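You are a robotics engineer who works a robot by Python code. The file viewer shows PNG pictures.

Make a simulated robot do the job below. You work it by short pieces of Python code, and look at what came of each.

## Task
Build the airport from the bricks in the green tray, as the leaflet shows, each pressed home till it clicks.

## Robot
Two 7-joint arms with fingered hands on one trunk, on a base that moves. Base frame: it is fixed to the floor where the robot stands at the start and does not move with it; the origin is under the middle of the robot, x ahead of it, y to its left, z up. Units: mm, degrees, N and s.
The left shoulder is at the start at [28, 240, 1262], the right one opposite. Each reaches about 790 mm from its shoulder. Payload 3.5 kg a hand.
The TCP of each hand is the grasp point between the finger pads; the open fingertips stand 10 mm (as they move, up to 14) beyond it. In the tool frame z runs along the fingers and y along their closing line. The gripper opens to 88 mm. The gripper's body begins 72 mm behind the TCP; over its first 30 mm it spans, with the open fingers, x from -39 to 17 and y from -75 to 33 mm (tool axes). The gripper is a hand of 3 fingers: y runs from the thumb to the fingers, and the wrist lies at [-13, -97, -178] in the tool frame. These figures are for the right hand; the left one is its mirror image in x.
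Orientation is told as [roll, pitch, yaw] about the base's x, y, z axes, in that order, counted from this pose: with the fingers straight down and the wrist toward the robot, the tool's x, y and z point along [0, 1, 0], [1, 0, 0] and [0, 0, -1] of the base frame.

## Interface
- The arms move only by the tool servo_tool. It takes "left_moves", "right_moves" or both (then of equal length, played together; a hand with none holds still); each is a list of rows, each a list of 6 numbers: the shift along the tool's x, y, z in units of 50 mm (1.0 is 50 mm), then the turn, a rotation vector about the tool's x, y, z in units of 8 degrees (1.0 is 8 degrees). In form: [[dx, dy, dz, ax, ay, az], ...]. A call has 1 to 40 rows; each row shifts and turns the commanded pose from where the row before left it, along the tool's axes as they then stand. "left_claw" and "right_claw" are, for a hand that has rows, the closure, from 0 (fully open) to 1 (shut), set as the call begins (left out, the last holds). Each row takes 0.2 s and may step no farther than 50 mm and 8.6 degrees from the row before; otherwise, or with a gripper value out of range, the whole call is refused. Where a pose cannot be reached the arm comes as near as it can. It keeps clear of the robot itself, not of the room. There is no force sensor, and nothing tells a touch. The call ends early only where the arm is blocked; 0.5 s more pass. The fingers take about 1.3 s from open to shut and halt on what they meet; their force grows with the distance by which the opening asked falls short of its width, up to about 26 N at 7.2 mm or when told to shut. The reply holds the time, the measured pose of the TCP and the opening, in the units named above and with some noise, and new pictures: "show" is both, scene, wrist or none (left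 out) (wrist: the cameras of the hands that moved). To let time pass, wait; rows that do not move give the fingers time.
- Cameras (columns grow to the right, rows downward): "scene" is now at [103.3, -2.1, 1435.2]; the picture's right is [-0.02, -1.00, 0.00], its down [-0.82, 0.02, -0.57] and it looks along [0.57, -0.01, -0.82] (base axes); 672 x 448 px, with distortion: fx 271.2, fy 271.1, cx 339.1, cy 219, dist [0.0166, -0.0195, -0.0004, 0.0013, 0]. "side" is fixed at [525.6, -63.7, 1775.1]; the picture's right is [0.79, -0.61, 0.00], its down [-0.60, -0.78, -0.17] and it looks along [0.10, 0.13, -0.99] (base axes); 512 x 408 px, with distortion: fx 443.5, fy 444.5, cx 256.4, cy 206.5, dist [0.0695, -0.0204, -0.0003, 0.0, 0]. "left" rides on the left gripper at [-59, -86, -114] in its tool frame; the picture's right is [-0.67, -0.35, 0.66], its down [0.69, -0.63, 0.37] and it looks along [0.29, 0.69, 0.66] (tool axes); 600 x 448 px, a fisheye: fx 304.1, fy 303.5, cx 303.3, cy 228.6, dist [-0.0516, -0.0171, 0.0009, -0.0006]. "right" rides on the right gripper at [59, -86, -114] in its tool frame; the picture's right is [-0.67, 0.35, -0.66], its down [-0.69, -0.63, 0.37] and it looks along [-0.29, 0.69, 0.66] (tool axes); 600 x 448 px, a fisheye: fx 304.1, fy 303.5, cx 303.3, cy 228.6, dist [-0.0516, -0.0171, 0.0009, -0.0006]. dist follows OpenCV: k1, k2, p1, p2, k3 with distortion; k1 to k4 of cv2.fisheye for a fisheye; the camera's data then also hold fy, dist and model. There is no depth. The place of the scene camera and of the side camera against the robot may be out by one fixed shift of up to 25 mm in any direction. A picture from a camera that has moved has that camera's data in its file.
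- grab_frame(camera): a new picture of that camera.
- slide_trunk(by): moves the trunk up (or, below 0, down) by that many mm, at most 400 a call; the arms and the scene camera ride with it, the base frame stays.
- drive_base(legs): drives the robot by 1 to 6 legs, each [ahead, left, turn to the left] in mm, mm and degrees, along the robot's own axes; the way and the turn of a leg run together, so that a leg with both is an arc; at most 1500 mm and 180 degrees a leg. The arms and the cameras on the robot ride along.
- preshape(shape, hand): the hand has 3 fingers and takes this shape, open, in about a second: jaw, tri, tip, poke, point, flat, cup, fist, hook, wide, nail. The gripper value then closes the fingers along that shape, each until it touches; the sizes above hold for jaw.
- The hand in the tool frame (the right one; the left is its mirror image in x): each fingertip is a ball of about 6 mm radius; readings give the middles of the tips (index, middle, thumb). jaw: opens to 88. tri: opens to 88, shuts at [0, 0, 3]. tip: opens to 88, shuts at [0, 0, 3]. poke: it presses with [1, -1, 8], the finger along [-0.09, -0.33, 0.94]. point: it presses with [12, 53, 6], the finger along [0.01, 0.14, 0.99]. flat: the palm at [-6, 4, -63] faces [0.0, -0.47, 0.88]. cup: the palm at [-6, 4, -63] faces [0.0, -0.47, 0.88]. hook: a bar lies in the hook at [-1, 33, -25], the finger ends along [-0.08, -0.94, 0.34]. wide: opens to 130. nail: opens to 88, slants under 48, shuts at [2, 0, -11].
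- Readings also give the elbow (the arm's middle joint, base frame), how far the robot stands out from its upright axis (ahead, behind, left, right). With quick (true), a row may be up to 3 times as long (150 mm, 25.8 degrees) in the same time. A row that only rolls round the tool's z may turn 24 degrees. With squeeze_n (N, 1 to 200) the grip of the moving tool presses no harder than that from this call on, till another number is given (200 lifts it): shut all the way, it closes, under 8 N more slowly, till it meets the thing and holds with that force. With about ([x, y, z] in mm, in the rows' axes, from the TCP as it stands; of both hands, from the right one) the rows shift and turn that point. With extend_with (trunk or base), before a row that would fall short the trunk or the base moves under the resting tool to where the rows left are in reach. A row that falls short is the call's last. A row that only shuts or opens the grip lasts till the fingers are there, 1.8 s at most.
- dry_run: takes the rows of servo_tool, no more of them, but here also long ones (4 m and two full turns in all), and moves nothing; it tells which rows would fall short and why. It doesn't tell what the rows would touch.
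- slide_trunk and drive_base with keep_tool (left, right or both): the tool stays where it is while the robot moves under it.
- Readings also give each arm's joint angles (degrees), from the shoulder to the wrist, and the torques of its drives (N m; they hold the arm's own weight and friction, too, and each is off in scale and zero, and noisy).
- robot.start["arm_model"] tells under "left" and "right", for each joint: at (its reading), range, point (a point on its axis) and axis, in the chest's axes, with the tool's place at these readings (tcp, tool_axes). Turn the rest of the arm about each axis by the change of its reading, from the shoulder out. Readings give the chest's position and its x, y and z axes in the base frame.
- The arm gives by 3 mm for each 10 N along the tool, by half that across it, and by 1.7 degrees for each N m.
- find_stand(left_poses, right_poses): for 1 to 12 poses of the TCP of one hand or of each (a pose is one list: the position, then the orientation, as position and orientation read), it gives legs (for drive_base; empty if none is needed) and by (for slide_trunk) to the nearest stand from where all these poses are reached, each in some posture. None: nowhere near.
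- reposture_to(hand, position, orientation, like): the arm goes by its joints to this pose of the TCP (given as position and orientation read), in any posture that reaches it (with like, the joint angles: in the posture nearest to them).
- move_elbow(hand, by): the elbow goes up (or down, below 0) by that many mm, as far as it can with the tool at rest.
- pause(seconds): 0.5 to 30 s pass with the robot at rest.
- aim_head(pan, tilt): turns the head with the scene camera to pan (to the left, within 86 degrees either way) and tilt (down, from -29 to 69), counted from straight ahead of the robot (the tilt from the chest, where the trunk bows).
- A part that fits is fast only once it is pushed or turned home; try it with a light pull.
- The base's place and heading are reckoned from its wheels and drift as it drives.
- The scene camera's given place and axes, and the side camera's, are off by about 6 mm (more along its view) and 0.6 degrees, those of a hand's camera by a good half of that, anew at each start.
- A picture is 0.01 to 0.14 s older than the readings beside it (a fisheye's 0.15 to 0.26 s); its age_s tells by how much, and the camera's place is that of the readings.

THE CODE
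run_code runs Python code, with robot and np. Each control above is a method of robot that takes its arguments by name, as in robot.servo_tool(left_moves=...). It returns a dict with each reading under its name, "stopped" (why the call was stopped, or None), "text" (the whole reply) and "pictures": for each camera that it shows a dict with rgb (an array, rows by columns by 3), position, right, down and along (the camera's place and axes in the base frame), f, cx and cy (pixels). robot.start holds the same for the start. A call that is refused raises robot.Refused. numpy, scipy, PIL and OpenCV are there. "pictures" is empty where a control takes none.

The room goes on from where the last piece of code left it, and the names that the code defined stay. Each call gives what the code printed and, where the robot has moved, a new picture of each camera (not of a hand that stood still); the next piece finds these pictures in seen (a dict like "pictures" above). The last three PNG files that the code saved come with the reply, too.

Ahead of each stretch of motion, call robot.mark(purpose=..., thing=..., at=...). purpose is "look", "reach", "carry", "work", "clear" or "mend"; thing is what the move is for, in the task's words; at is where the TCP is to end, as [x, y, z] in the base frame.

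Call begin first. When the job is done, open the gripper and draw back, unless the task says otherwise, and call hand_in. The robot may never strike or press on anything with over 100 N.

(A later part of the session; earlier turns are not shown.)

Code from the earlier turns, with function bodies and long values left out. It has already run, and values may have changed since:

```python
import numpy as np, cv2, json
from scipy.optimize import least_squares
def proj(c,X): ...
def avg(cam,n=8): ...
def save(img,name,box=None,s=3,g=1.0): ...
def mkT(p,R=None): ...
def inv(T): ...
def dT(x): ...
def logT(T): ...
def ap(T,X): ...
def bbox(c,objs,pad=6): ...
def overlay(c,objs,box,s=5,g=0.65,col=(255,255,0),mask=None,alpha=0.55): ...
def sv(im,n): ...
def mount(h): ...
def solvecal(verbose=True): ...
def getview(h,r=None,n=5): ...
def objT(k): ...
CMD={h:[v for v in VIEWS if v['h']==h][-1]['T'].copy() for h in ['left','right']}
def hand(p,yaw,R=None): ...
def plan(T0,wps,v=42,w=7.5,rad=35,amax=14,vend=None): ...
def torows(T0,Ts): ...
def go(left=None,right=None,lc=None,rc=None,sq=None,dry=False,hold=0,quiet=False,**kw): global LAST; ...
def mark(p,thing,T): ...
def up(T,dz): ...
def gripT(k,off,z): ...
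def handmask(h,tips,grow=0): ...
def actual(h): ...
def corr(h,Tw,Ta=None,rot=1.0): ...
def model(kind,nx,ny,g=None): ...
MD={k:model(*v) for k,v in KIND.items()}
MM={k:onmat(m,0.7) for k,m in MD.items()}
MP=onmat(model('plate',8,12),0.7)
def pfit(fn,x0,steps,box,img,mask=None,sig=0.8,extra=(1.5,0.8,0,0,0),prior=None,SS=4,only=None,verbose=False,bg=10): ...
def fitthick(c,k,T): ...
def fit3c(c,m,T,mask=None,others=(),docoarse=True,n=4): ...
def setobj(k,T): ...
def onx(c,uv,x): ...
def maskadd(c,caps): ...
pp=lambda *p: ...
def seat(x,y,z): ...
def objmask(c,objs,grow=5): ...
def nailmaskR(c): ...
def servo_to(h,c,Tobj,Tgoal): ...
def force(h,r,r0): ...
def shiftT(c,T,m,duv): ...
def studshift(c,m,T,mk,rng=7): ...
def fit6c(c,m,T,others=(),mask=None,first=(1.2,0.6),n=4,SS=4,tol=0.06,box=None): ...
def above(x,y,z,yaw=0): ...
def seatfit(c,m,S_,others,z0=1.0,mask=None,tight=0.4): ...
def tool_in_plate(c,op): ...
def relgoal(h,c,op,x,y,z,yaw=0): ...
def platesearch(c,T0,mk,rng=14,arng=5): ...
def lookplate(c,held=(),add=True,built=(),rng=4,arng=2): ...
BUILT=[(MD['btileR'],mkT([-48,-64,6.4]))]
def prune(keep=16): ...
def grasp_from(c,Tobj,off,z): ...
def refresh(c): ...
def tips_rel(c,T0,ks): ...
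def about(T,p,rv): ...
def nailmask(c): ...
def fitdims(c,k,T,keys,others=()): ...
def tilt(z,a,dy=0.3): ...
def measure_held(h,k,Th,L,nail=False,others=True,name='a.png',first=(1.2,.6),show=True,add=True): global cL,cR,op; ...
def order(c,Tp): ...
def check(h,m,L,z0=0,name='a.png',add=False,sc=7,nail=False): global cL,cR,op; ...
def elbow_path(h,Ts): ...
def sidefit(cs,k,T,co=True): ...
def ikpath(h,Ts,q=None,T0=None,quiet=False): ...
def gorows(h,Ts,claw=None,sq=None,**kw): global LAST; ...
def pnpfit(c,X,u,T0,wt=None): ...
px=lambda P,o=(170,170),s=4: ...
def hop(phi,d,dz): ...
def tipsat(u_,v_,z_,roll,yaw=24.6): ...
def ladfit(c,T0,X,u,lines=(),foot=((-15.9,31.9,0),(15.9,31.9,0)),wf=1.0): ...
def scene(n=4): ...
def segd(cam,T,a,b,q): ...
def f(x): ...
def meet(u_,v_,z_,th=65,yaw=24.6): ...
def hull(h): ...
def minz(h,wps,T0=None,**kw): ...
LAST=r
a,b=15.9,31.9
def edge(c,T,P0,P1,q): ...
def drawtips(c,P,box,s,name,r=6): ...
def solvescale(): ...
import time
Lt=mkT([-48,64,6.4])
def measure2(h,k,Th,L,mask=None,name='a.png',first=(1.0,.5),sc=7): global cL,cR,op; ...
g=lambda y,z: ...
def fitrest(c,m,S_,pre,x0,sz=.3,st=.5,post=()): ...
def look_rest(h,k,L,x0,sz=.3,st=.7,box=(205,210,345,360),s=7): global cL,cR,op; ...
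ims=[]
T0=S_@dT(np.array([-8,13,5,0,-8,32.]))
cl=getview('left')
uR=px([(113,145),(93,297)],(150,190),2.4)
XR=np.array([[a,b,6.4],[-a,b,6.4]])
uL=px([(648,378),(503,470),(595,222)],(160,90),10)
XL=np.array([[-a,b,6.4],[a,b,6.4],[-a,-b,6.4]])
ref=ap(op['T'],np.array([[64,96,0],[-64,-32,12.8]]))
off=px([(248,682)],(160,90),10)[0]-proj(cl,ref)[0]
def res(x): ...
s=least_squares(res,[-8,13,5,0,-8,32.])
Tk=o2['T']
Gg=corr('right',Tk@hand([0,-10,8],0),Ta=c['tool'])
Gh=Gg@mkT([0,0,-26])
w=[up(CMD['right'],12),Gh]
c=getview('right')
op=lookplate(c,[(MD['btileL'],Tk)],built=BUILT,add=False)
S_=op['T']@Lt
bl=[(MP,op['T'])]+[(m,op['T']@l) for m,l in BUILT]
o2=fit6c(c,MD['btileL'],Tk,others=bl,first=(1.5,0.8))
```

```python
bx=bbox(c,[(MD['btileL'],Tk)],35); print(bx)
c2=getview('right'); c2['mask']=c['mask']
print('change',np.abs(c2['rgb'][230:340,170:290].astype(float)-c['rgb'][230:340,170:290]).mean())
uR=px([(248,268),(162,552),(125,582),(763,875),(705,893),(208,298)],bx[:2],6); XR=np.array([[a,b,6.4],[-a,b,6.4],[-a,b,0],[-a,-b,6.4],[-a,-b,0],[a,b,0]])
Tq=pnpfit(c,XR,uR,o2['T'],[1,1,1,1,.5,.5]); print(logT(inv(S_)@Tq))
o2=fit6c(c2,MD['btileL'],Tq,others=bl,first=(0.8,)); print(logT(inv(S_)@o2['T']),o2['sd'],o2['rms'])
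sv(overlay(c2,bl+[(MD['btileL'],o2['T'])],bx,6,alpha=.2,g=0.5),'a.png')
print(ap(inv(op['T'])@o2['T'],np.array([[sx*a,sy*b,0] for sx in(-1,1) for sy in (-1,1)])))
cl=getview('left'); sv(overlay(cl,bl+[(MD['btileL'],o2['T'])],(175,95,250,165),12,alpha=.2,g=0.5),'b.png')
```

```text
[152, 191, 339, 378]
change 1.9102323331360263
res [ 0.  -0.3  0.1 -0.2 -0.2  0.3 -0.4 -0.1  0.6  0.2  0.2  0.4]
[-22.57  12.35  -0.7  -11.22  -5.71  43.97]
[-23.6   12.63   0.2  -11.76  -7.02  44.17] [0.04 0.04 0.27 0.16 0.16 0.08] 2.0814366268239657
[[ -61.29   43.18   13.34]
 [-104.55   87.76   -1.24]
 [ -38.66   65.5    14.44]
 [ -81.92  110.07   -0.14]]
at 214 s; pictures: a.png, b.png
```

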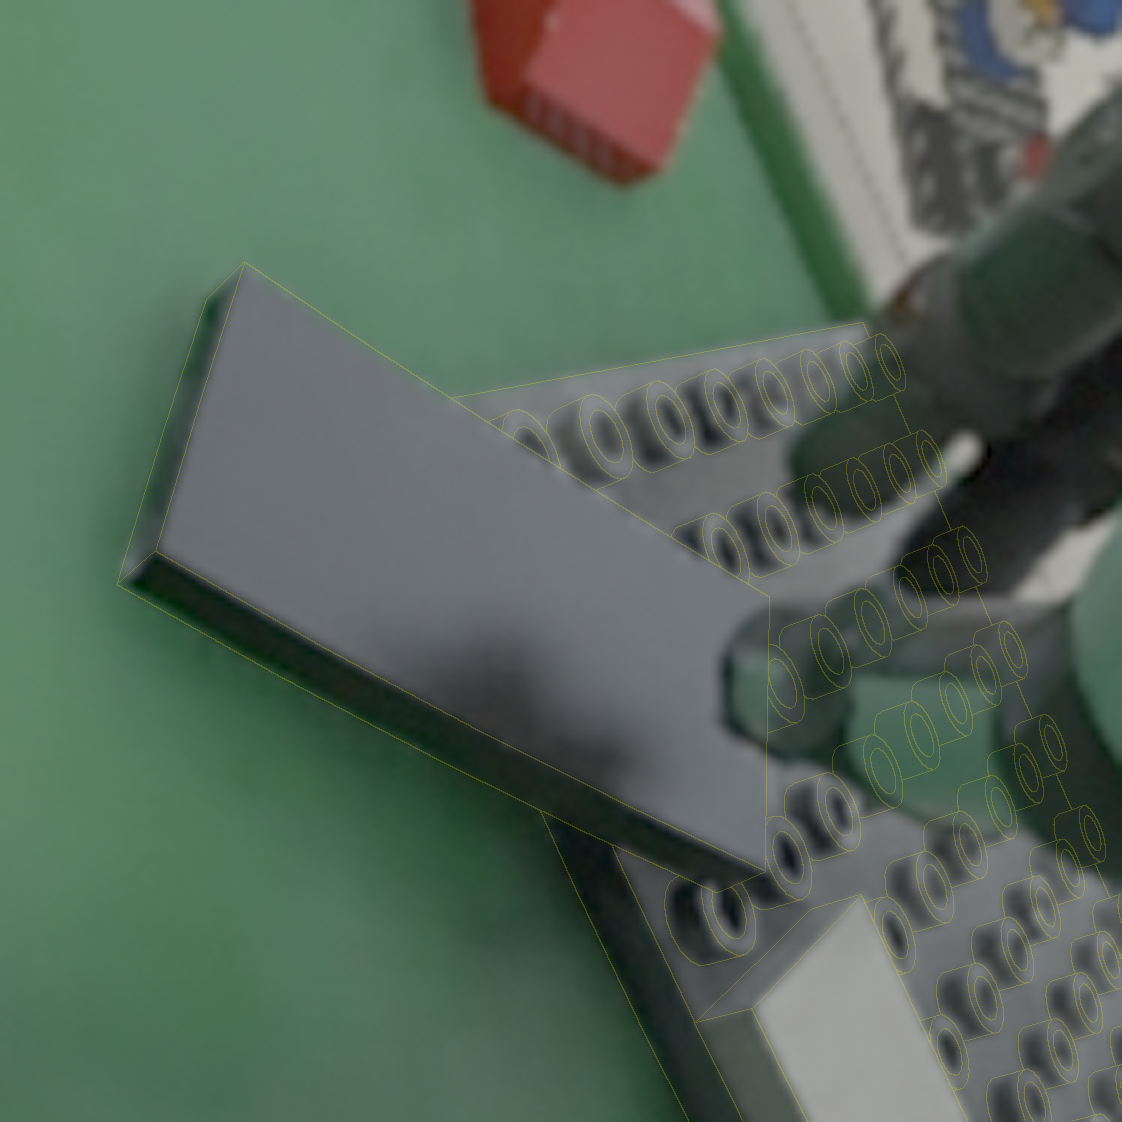

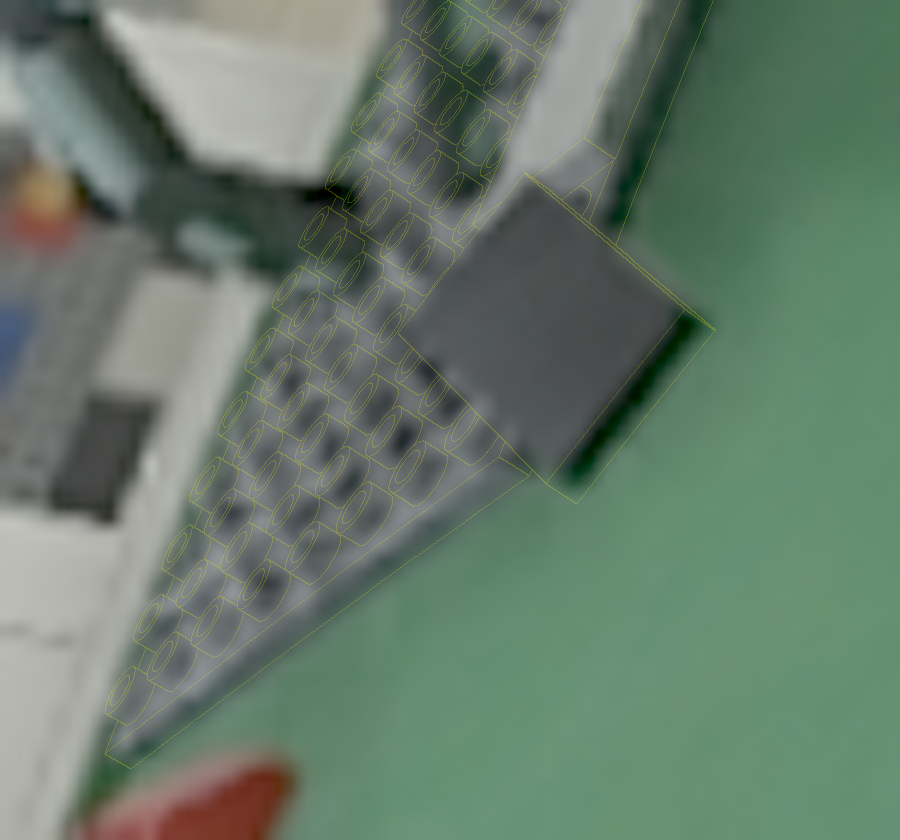

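```python
Tk=o2['T']; c=c2
Gg=corr('right',Tk@hand([0.8,-19.5,7.8],0),Ta=c['tool']); Gh=Gg@mkT([0,0,-13])
ikpath('right',[Gh])
mark('mend','black tile',Gh)
r=go(right=[Gh],rc=0.52,hold=1,amax=10); r0=r
c=getview('right'); c['mask']=handmask('right',LAST['right_fingertips'],1)
op=lookplate(c,[(MD['btileL'],Tk)],built=BUILT,add=False); S_=op['T']@Lt; bl=[(MP,op['T'])]+[(m,op['T']@l) for m,l in BUILT]
o2=fit6c(c,MD['btileL'],Tk,others=bl,first=(1.5,0.8)); print(logT(inv(S_)@o2['T']),o2['sd'],o2['rms'])
sv(overlay(c,bl+[(MD['btileL'],o2['T'])],bbox(c,[(MD['btileL'],Tk)],30),6,alpha=.2,g=0.5),'a.png')
print(ap(inv(op['T'])@o2['T'],np.array([[sx*a,sy*b,0] for sx in(-1,1) for sy in (-1,1)])))
print(ap(inv(o2['T'])@c['tool'],LAST['right_fingertips']))
```

```text
right q [ 67.  20. -75.  81.  45. -67.  61.] e 0.0 max 0.0 elbow uvz [ 536. -614. 1027.] wrist [ 638. -352.  968.]
right n 8 t 215.9 stop None pos [793.9, 26.3, 797.2] err [-0.91 -0.97  2.33] [ 0.26 -0.17 -0.1 ] w 41.3 tips [[4.9, 26.9, 3.7], [-9.6, 26.5, 4.0], [0.2, -27.9, 2.9]] elb [745.6, -341.4, 1021.7] q [66.6, 20.3, -73.8, 82.5, 44.9, -68.8, 61.7] tq [12.95, 1.38, 2.1, 2.62, -0.18, -0.12, -0.01] chest z 1164.3
 plate search [-0.5  0.   0. ] [874.34 -13.63 765.98  -0.3    0.08  21.14] rms 4.9
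[-21.86  13.12  -3.   -12.75  -8.53  43.58] [0.04 0.04 0.3  0.3  0.28 0.06] 1.7067151280246111
[[ -60.01   43.63   10.62]
 [-102.45   88.46   -5.51]
 [ -37.26   65.78   12.31]
 [ -79.7   110.6    -3.82]]
[[ 27.85 -15.88  20.3 ]
 [ 27.49 -30.37  19.64]
 [-26.92 -20.79  21.59]]
at 216 s; pictures: scene, right, side, a.png
```

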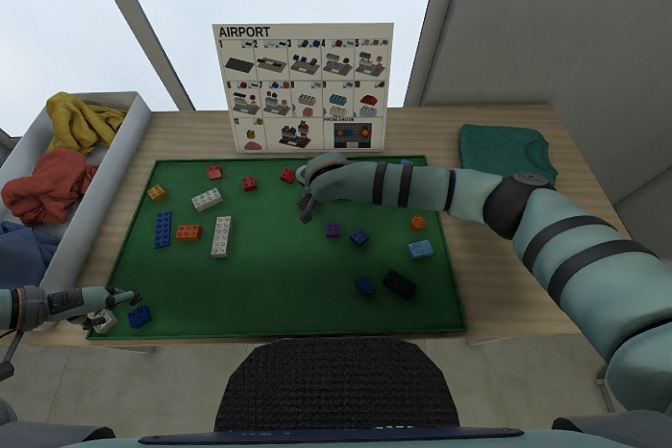

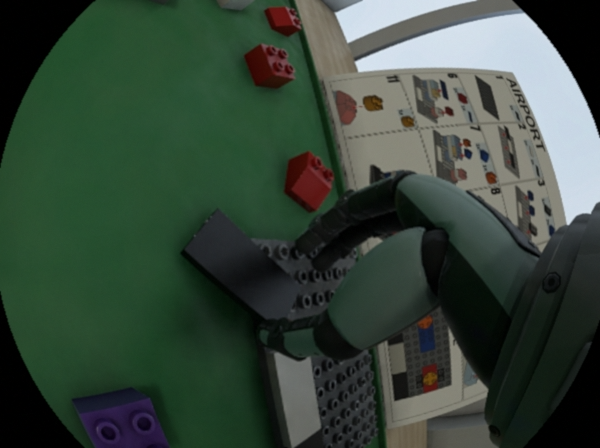

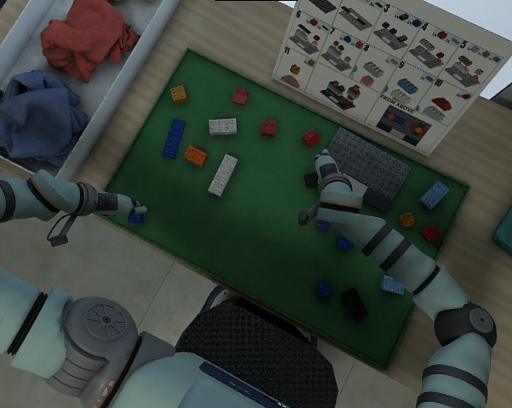

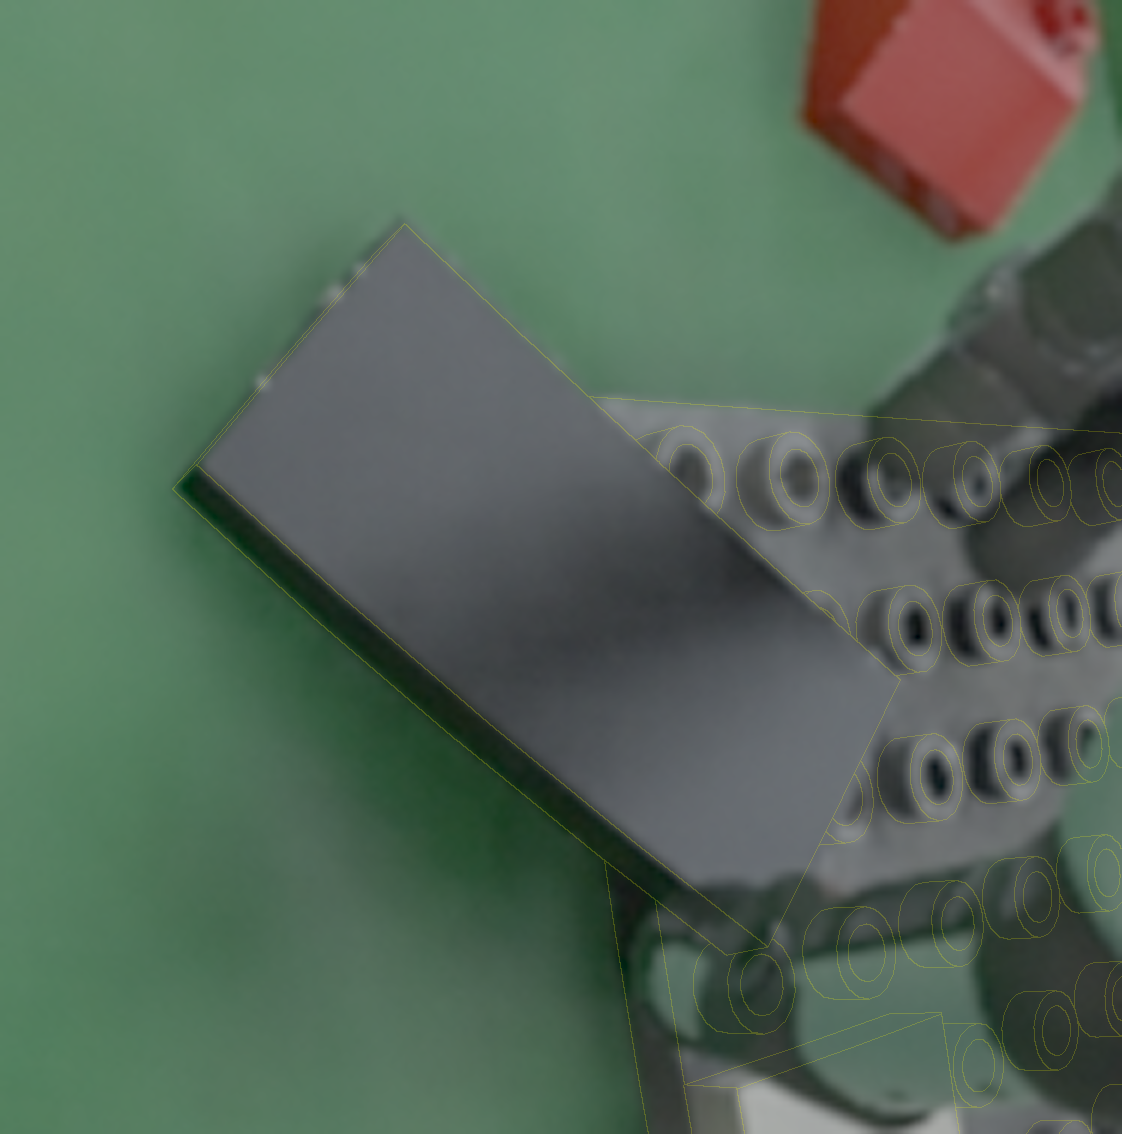

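```python
print(MD['btileL']['g'],MM['btileL']['g'],MP['g'],MD['blueL']['g'])
print(np.abs(MD['btileL']['Q']).reshape(-1,3).max(0),np.abs(MD['blueL']['Q']).reshape(-1,3).max(0))
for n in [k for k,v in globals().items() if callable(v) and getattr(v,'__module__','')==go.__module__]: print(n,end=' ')
print()
cA,cB=c2,c
mkA=cA['mask']&objmask(cA,[(MD['btileL'],Tk)]+bl[1:],6); opA=fit6c(cA,MP,op['T'],mask=mkA,first=(1.0,.5)); opB=op
oA=fit6c(cA,MD['btileL'],Tk,others=[(MP,opA['T'])],first=(0.5,)); oB=o2
def tri(views,T0):
    def f(x):
        r=[]
        for cc,Tp,o in views:
            T=Tp@T0@dT(x); e=logT(inv(o['F'])@T@inv(o['T'])@o['F']); r+=list(e/np.array([.15,.15,4,1,1,.3]))
        return np.array(r)
    s=least_squares(f,np.zeros(6)); print('res',s.fun.round(1),'sd',np.sqrt(np.diag(np.linalg.inv(s.jac.T@s.jac)))); return T0@dT(s.x)
Lk=tri([(cA,opA['T'],oA),(cB,opB['T'],oB)],inv(op['T'])@Tk); print(logT(inv(Lt)@Lk))
print(ap(Lk,np.array([[sx*a,sy*b,0] for sx in(-1,1) for sy in (-1,1)])))
for cc,Tp,o in [(cA,opA['T'],oA),(cB,opB['T'],oB)]: print('depth err',logT(inv(o['F'])@Tp@Lk@inv(o['T'])@o['F']))
```

```text
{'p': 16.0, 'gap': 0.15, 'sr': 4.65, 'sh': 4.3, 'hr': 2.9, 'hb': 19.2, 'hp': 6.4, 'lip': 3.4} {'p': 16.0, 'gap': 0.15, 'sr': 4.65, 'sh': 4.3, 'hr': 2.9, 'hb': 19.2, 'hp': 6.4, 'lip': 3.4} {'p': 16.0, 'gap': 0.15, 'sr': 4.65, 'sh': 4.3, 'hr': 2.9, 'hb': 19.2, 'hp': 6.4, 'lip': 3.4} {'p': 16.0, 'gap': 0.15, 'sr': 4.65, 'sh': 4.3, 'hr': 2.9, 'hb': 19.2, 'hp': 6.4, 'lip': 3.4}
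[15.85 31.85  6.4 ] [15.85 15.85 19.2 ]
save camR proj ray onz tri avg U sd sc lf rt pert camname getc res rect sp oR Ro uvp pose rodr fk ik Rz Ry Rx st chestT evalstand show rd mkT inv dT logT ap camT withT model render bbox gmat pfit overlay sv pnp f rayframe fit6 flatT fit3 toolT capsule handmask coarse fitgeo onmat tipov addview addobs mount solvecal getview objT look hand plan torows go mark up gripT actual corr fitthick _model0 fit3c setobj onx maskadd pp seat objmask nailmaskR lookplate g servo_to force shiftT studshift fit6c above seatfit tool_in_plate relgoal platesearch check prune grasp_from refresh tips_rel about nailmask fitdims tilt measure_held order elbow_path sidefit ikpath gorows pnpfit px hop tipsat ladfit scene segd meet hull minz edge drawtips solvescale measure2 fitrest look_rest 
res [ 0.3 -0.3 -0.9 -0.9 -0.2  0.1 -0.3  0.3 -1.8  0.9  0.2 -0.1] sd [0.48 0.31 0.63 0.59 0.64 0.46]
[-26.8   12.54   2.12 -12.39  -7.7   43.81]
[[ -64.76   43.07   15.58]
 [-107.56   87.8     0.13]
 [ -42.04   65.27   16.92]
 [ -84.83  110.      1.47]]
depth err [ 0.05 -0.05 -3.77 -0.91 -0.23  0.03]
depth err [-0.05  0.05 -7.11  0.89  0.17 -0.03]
at 216 s; pictures: none, as the robot has not moved
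```

```python
Tk=op['T']@Lk@mkT([0,0,-0.4])
print(ap(inv(Tk)@c['tool'],LAST['right_fingertips']))
Gg=corr('right',Tk@hand([0.6,-19.0,7.4],0),Ta=c['tool'])
print(ap(inv(op['T'])@Tk@hand([0.6,-19.0,7.4],0),LAST['right_fingertips']))
mark('mend','black tile',Gg)
r=go(right=[Gg],hold=1,amax=6); print(force('right',r,r0))
c=getview('right'); c['mask']=handmask('right',LAST['right_fingertips'],1)
op=lookplate(c,[(MD['btileL'],Tk)],built=BUILT,add=False); bl=[(MP,op['T'])]+[(m,op['T']@l) for m,l in BUILT]
Tk=op['T']@Lk@mkT([0,0,-0.4]); print(ap(inv(Tk)@c['tool'],LAST['right_fingertips']))
sv(overlay(c,bl+[(MD['btileL'],Tk)],bbox(c,[(MD['btileL'],Tk)],30),6,alpha=.2,g=0.5),'a.png')
```

```text
[[ 31.29 -17.45  15.3 ]
 [ 30.87 -31.94  14.79]
 [-23.52 -22.09  16.08]]
[[-46.34  86.33  16.29]
 [-36.84  75.84  19.5 ]
 [-82.51  44.89  15.9 ]]
right n 4 t 216.9 stop None pos [792.2, 23.7, 784.5] err [-0.82 -0.72  1.78] [0.14 0.14 0.22] w 41.3 tips [[4.9, 26.9, 3.7], [-9.6, 26.5, 4.0], [0.2, -27.9, 2.9]] elb [740.6, -341.0, 1017.9] q [65.4, 19.8, -74.7, 81.6, 42.9, -67.7, 61.5] tq [12.39, 0.65, 1.85, 1.88, -0.17, -0.09, -0.05] chest z 1164.3
[-1.72 -1.22  2.66]
 plate search [-2.    1.5  -0.25] [874.07 -13.47 764.76  -0.21  -0.12  21.23] rms 4.94
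[[ 27.74 -14.33   3.75]
 [ 27.42 -28.83   3.36]
 [-27.03 -19.36   4.76]]
at 217 s; pictures: scene, right, side, a.png
```

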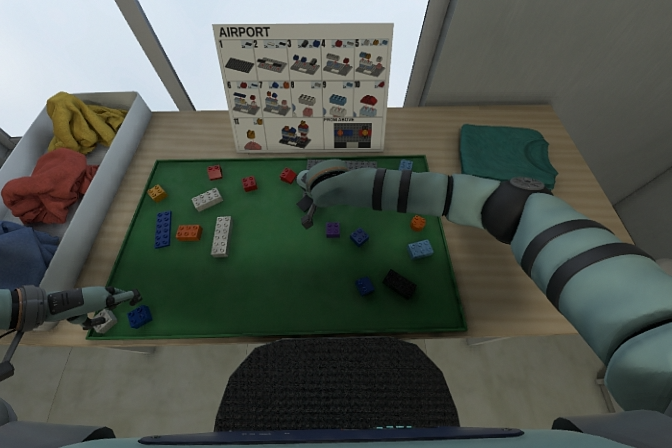

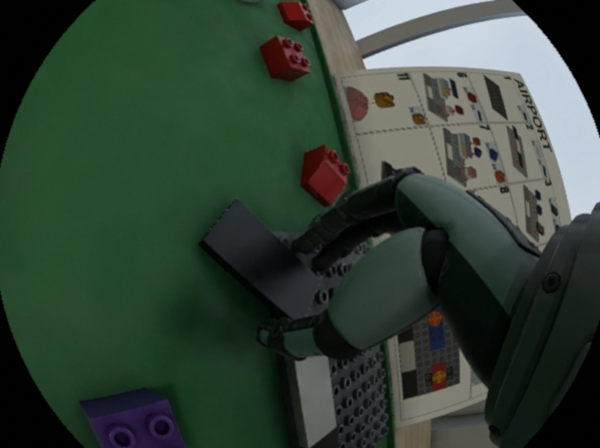

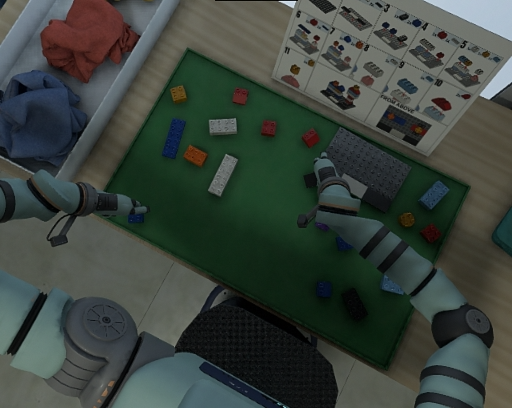

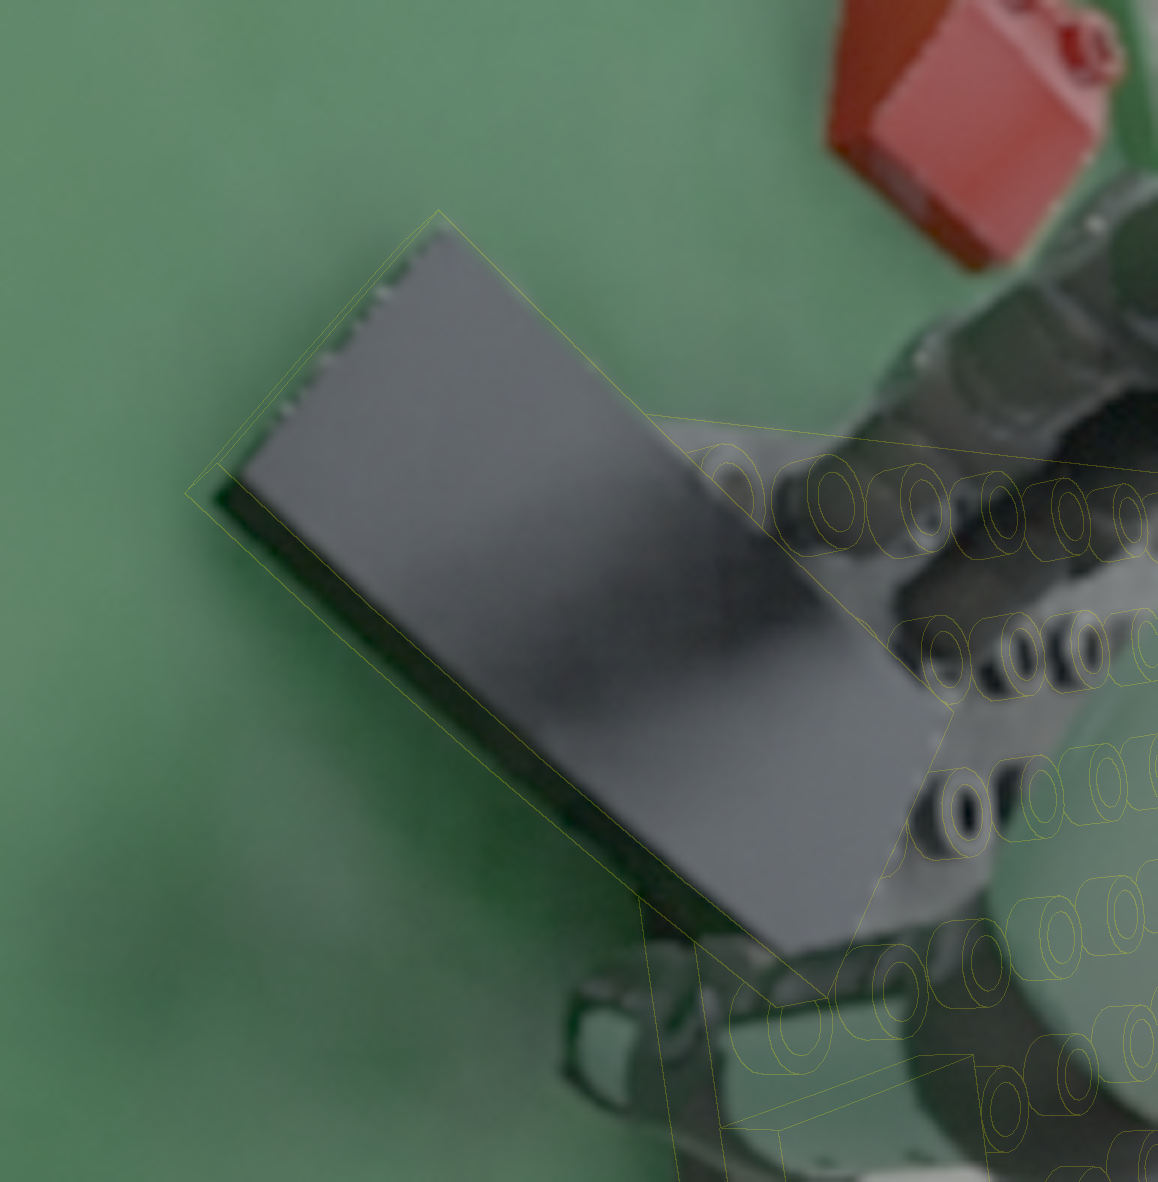

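```python
oC=fit6c(c,MD['btileL'],Tk,others=bl,first=(1.2,.6)); print(logT(inv(op['T']@Lt)@oC['T']),oC['sd'],oC['rms'])
cor=np.array([[sx*a,sy*b,0] for sx in(-1,1) for sy in (-1,1)])
print(ap(inv(op['T'])@oC['T'],cor)); print('tips',ap(inv(oC['T'])@c['tool'],LAST['right_fingertips']))
L2=tri([(cB,opB['T'],oB),(c,op['T'],oC)],Lk); print(ap(L2,cor))
cl=getview('left')
sv(overlay(c,bl+[(MD['btileL'],oC['T'])],(190,190,330,330),8,alpha=.15,g=0.5),'a.png')
save(cl['rgb'],'b.png',(175,95,250,165),12,0.5)
save(c['rgb'],'c.png',(190,190,270,290),12,0.45)
```

```text
[-22.52  12.4   -1.21 -13.34  -8.23  43.05] [0.04 0.03 0.33 0.31 0.2  0.05] 1.6949701515878628
[[ -61.02   42.88   12.75]
 [-103.     87.98   -3.83]
 [ -38.04   64.81   14.21]
 [ -80.02  109.91   -2.37]]
tips [[ 25.07 -12.     7.2 ]
 [ 24.94 -26.49   6.54]
 [-29.63 -17.73   8.16]]
res [-2.   1.5 -1.4 -0.1 -0.6  0.   2.  -1.4 -1.  -0.1  0.3  0. ] sd [1.1  0.53 1.63 0.6  0.69 0.45]
[[ -63.98   42.85   15.11]
 [-106.07   87.86   -1.41]
 [ -41.08   64.85   16.7 ]
 [ -83.17  109.86    0.17]]
at 217 s; pictures: a.png, b.png, c.png
```

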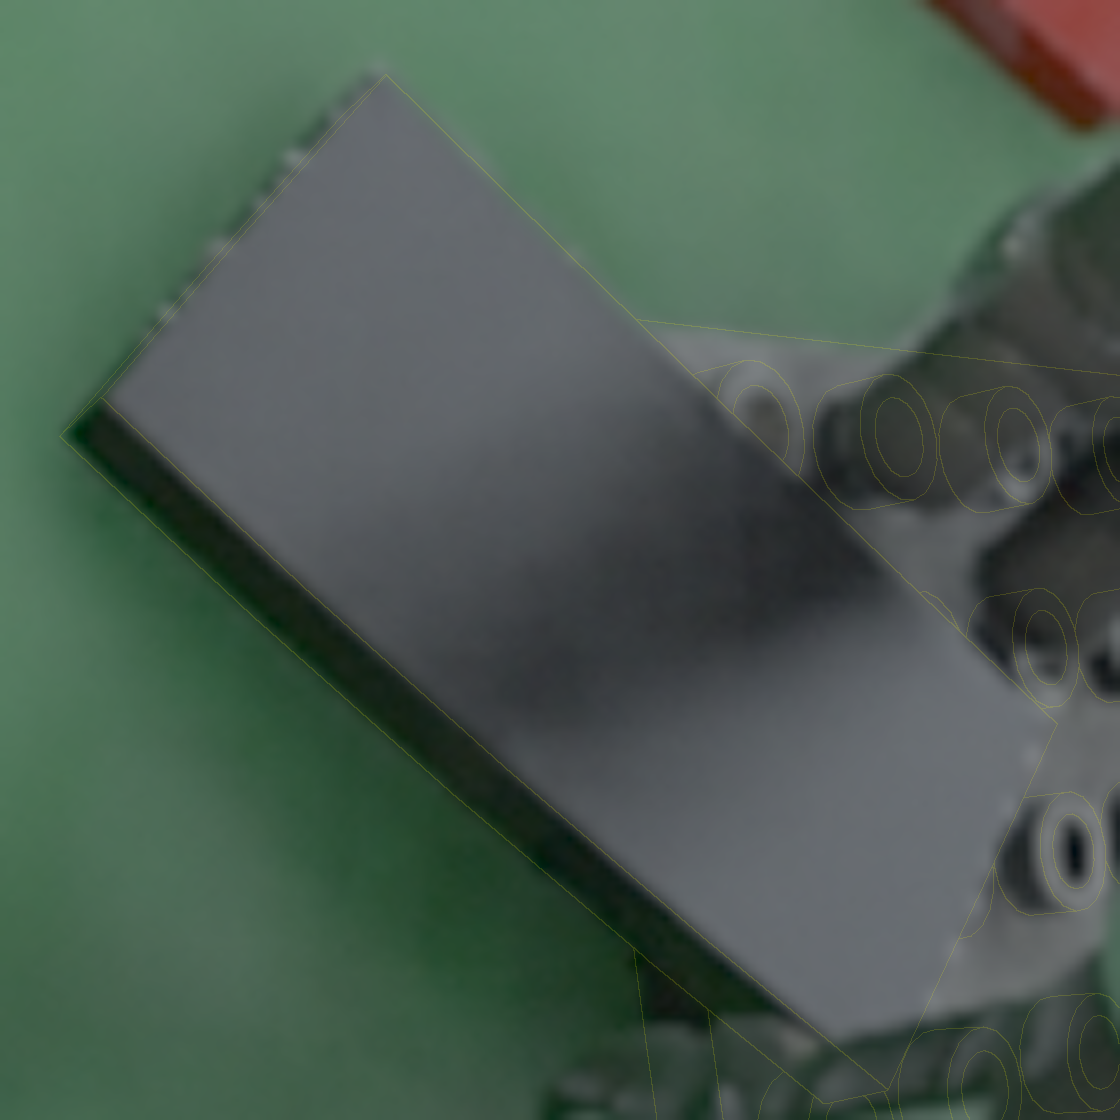

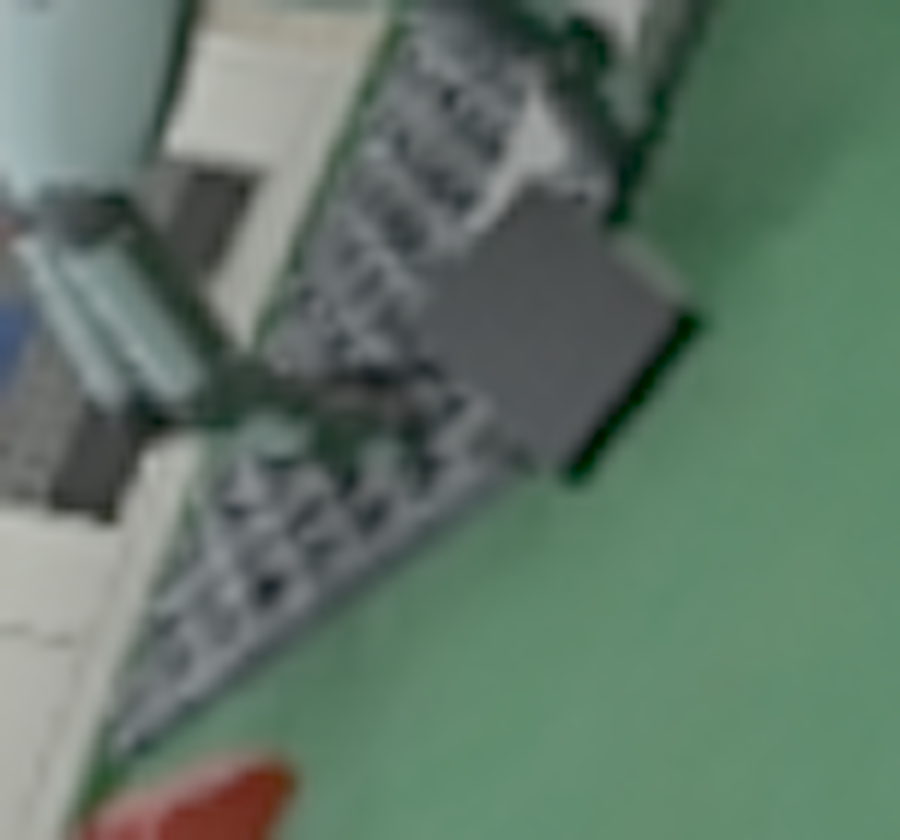

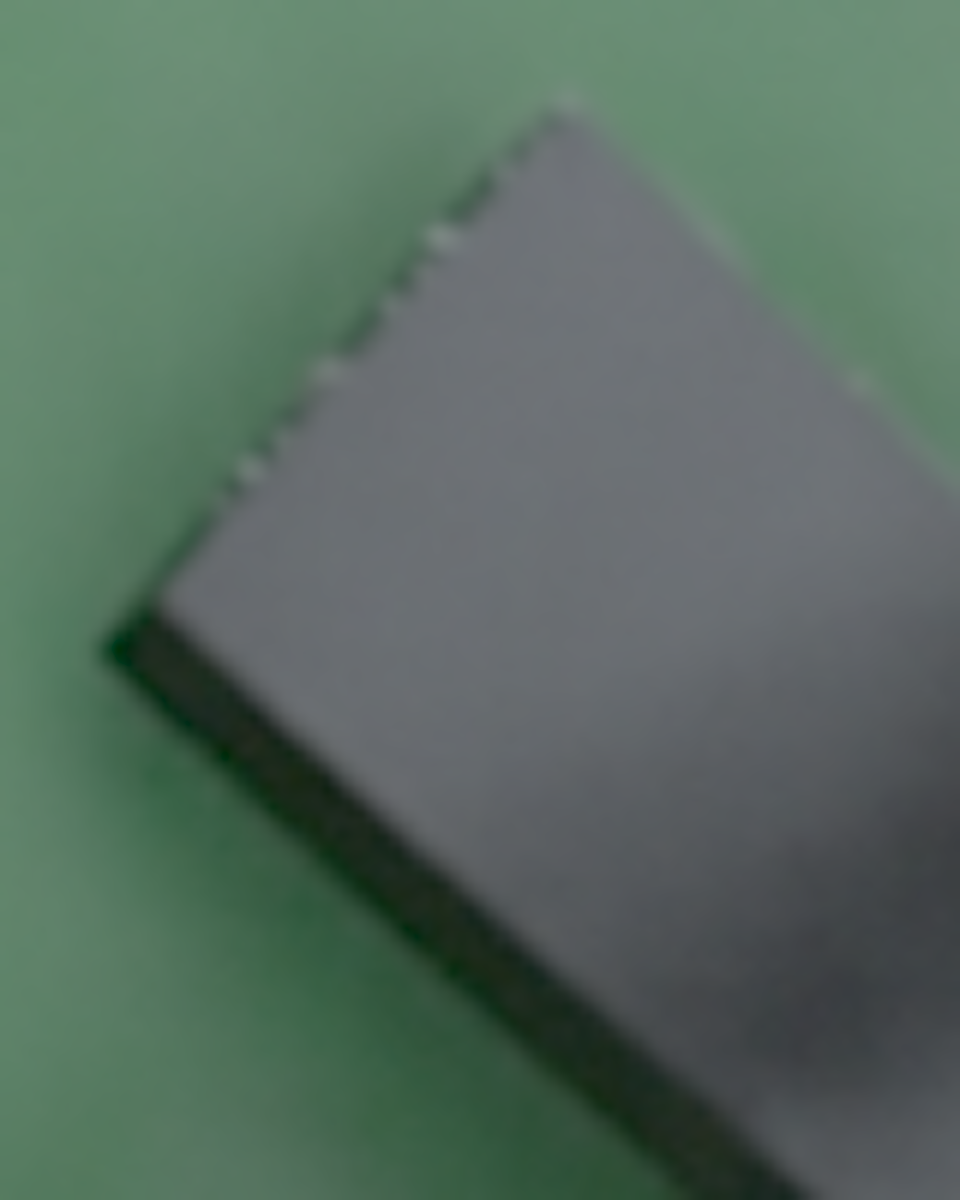

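```python
G0=CMD['right']
mark('mend','black tile',up(G0,10))
r=gorows('right',[G0]*5+[up(G0,3),up(G0,7),up(G0,10),up(G0,10)],claw=0.76,sq=10)
ThK=inv(c['tool'])@op['T']@Lk@mkT([0,0,-0.4])
c=getview('right'); c['mask']=handmask('right',LAST['right_fingertips'],1)
op=lookplate(c,[(MD['btileL'],c['tool']@ThK)],built=BUILT,add=False); bl=[(MP,op['T'])]+[(m,op['T']@l) for m,l in BUILT]
oD=fit6c(c,MD['btileL'],c['tool']@ThK,others=bl,first=(1.5,.8)); print(logT(inv(c['tool']@ThK)@oD['T']),oD['sd'],oD['rms'])
print(ap(inv(op['T'])@oD['T'],cor)); print('tips',ap(inv(oD['T'])@c['tool'],LAST['right_fingertips']))
sv(overlay(c,bl+[(MD['btileL'],oD['T'])],(190,190,340,340),7,alpha=.15,g=0.5),'a.png')
cl=getview('left'); save(cl['rgb'],'b.png',(165,85,250,165),12,0.5)
```

```text
right t 219.2 stop None pos [790.9, 22.8, 795.0] err [-2.12 -1.62  2.28] w 20.5 tips [[4.7, 17.1, 3.4], [-8.5, 15.8, 3.4], [-0.6, -17.5, 2.2]] tq [13.24, 1.04, 2.0, 2.02, -0.15, -0.05, -0.06]
 plate search [ 4.   -2.   -0.75] [874.49 -14.   768.07  -0.11  -0.03  21.  ] rms 4.47
[  1.78  -1.38 -11.11  -1.03   1.4   -2.45] [0.13 0.12 0.95 1.01 0.46 0.38] 3.878966660287598
[[ -63.94   41.25   12.85]
 [-104.7    87.47   -3.66]
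 [ -40.26   62.46   13.76]
 [ -81.02  108.68   -2.75]]
tips [[ 16.35 -12.79  15.36]
 [ 15.69 -26.04  15.03]
 [-17.97 -19.79  15.73]]
at 219 s; pictures: scene, right, side, a.png, b.png
```

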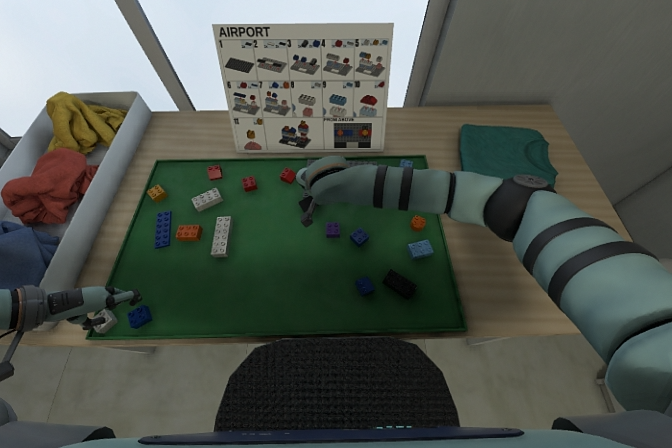

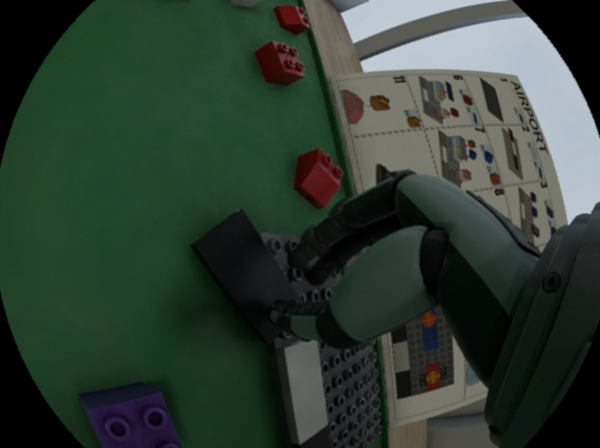

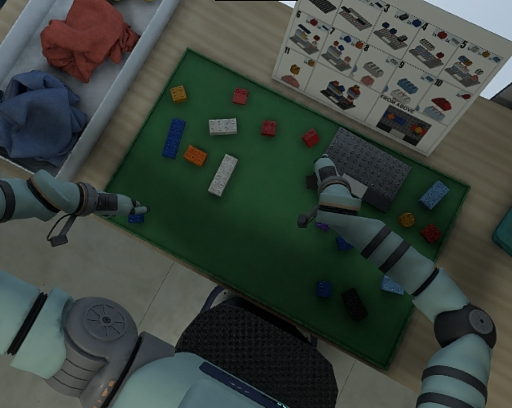

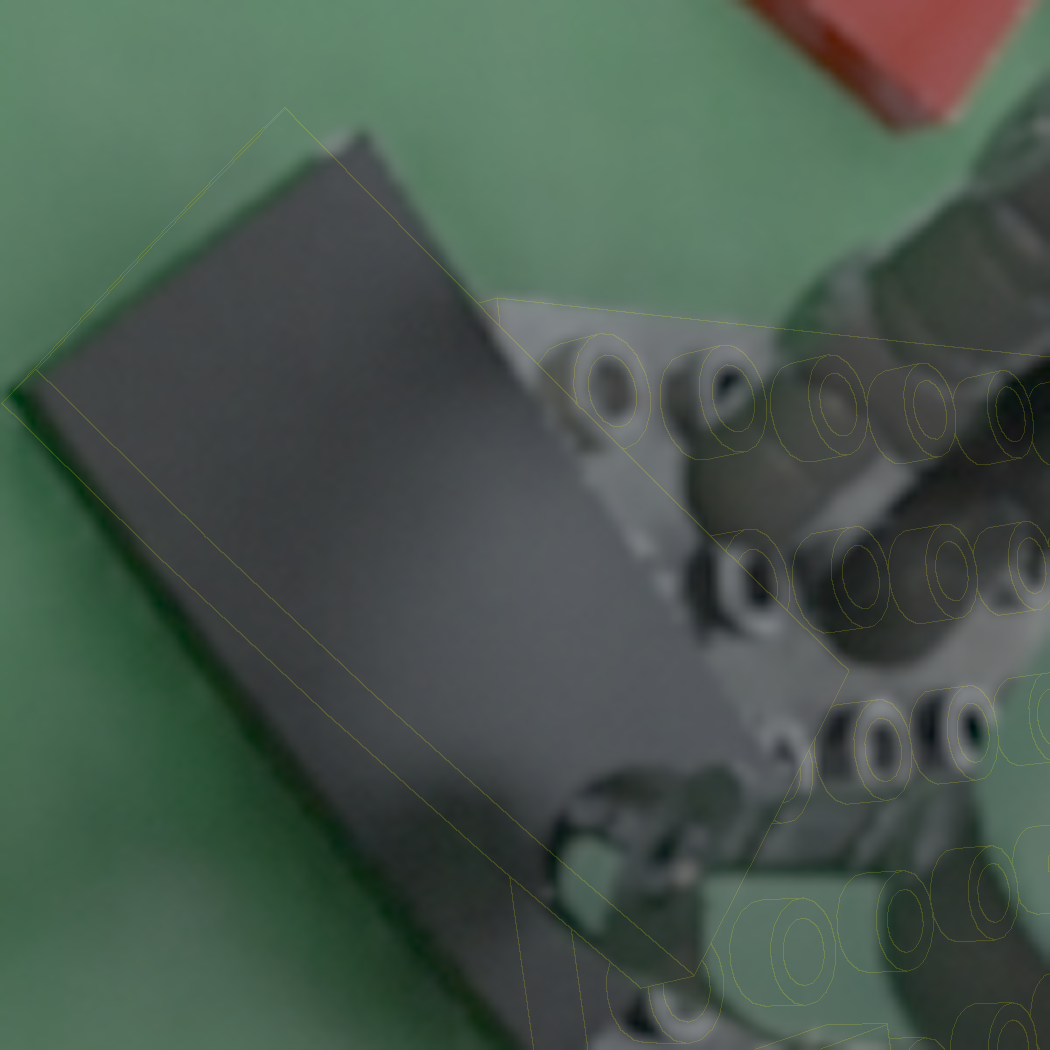

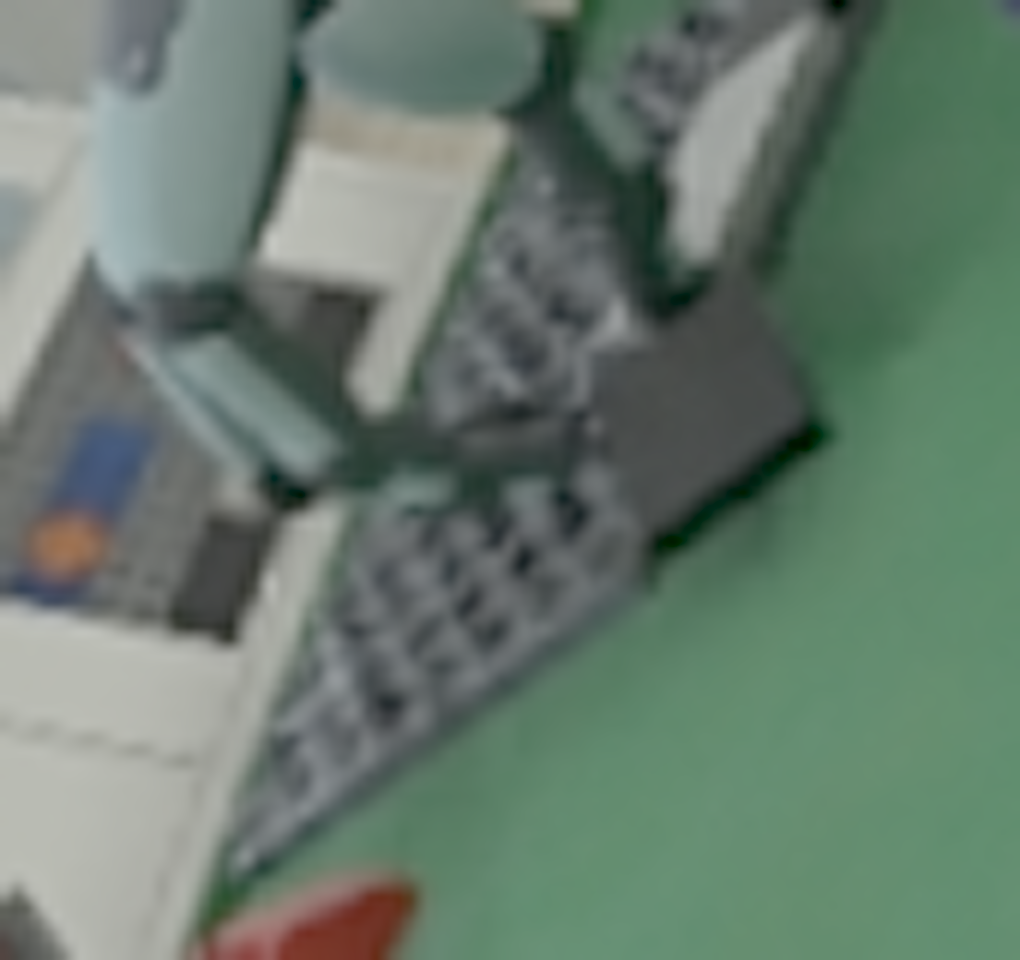

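```python
c=getview('right'); c['mask']=handmask('right',LAST['right_fingertips'],1)
save(c['rgb'],'a.png',(180,195,330,365),6,0.45)
cl=getview('left',n=10); save(cl['rgb'],'b.png',(175,75,255,165),11,0.5)
print(proj(c,ap(op['T'],np.array([[-64,96,6.4],[-64,32,6.4]]))))
```

```text
[[260.3  231.92]
 [274.34 346.91]]
at 219 s; pictures: a.png, b.png
```

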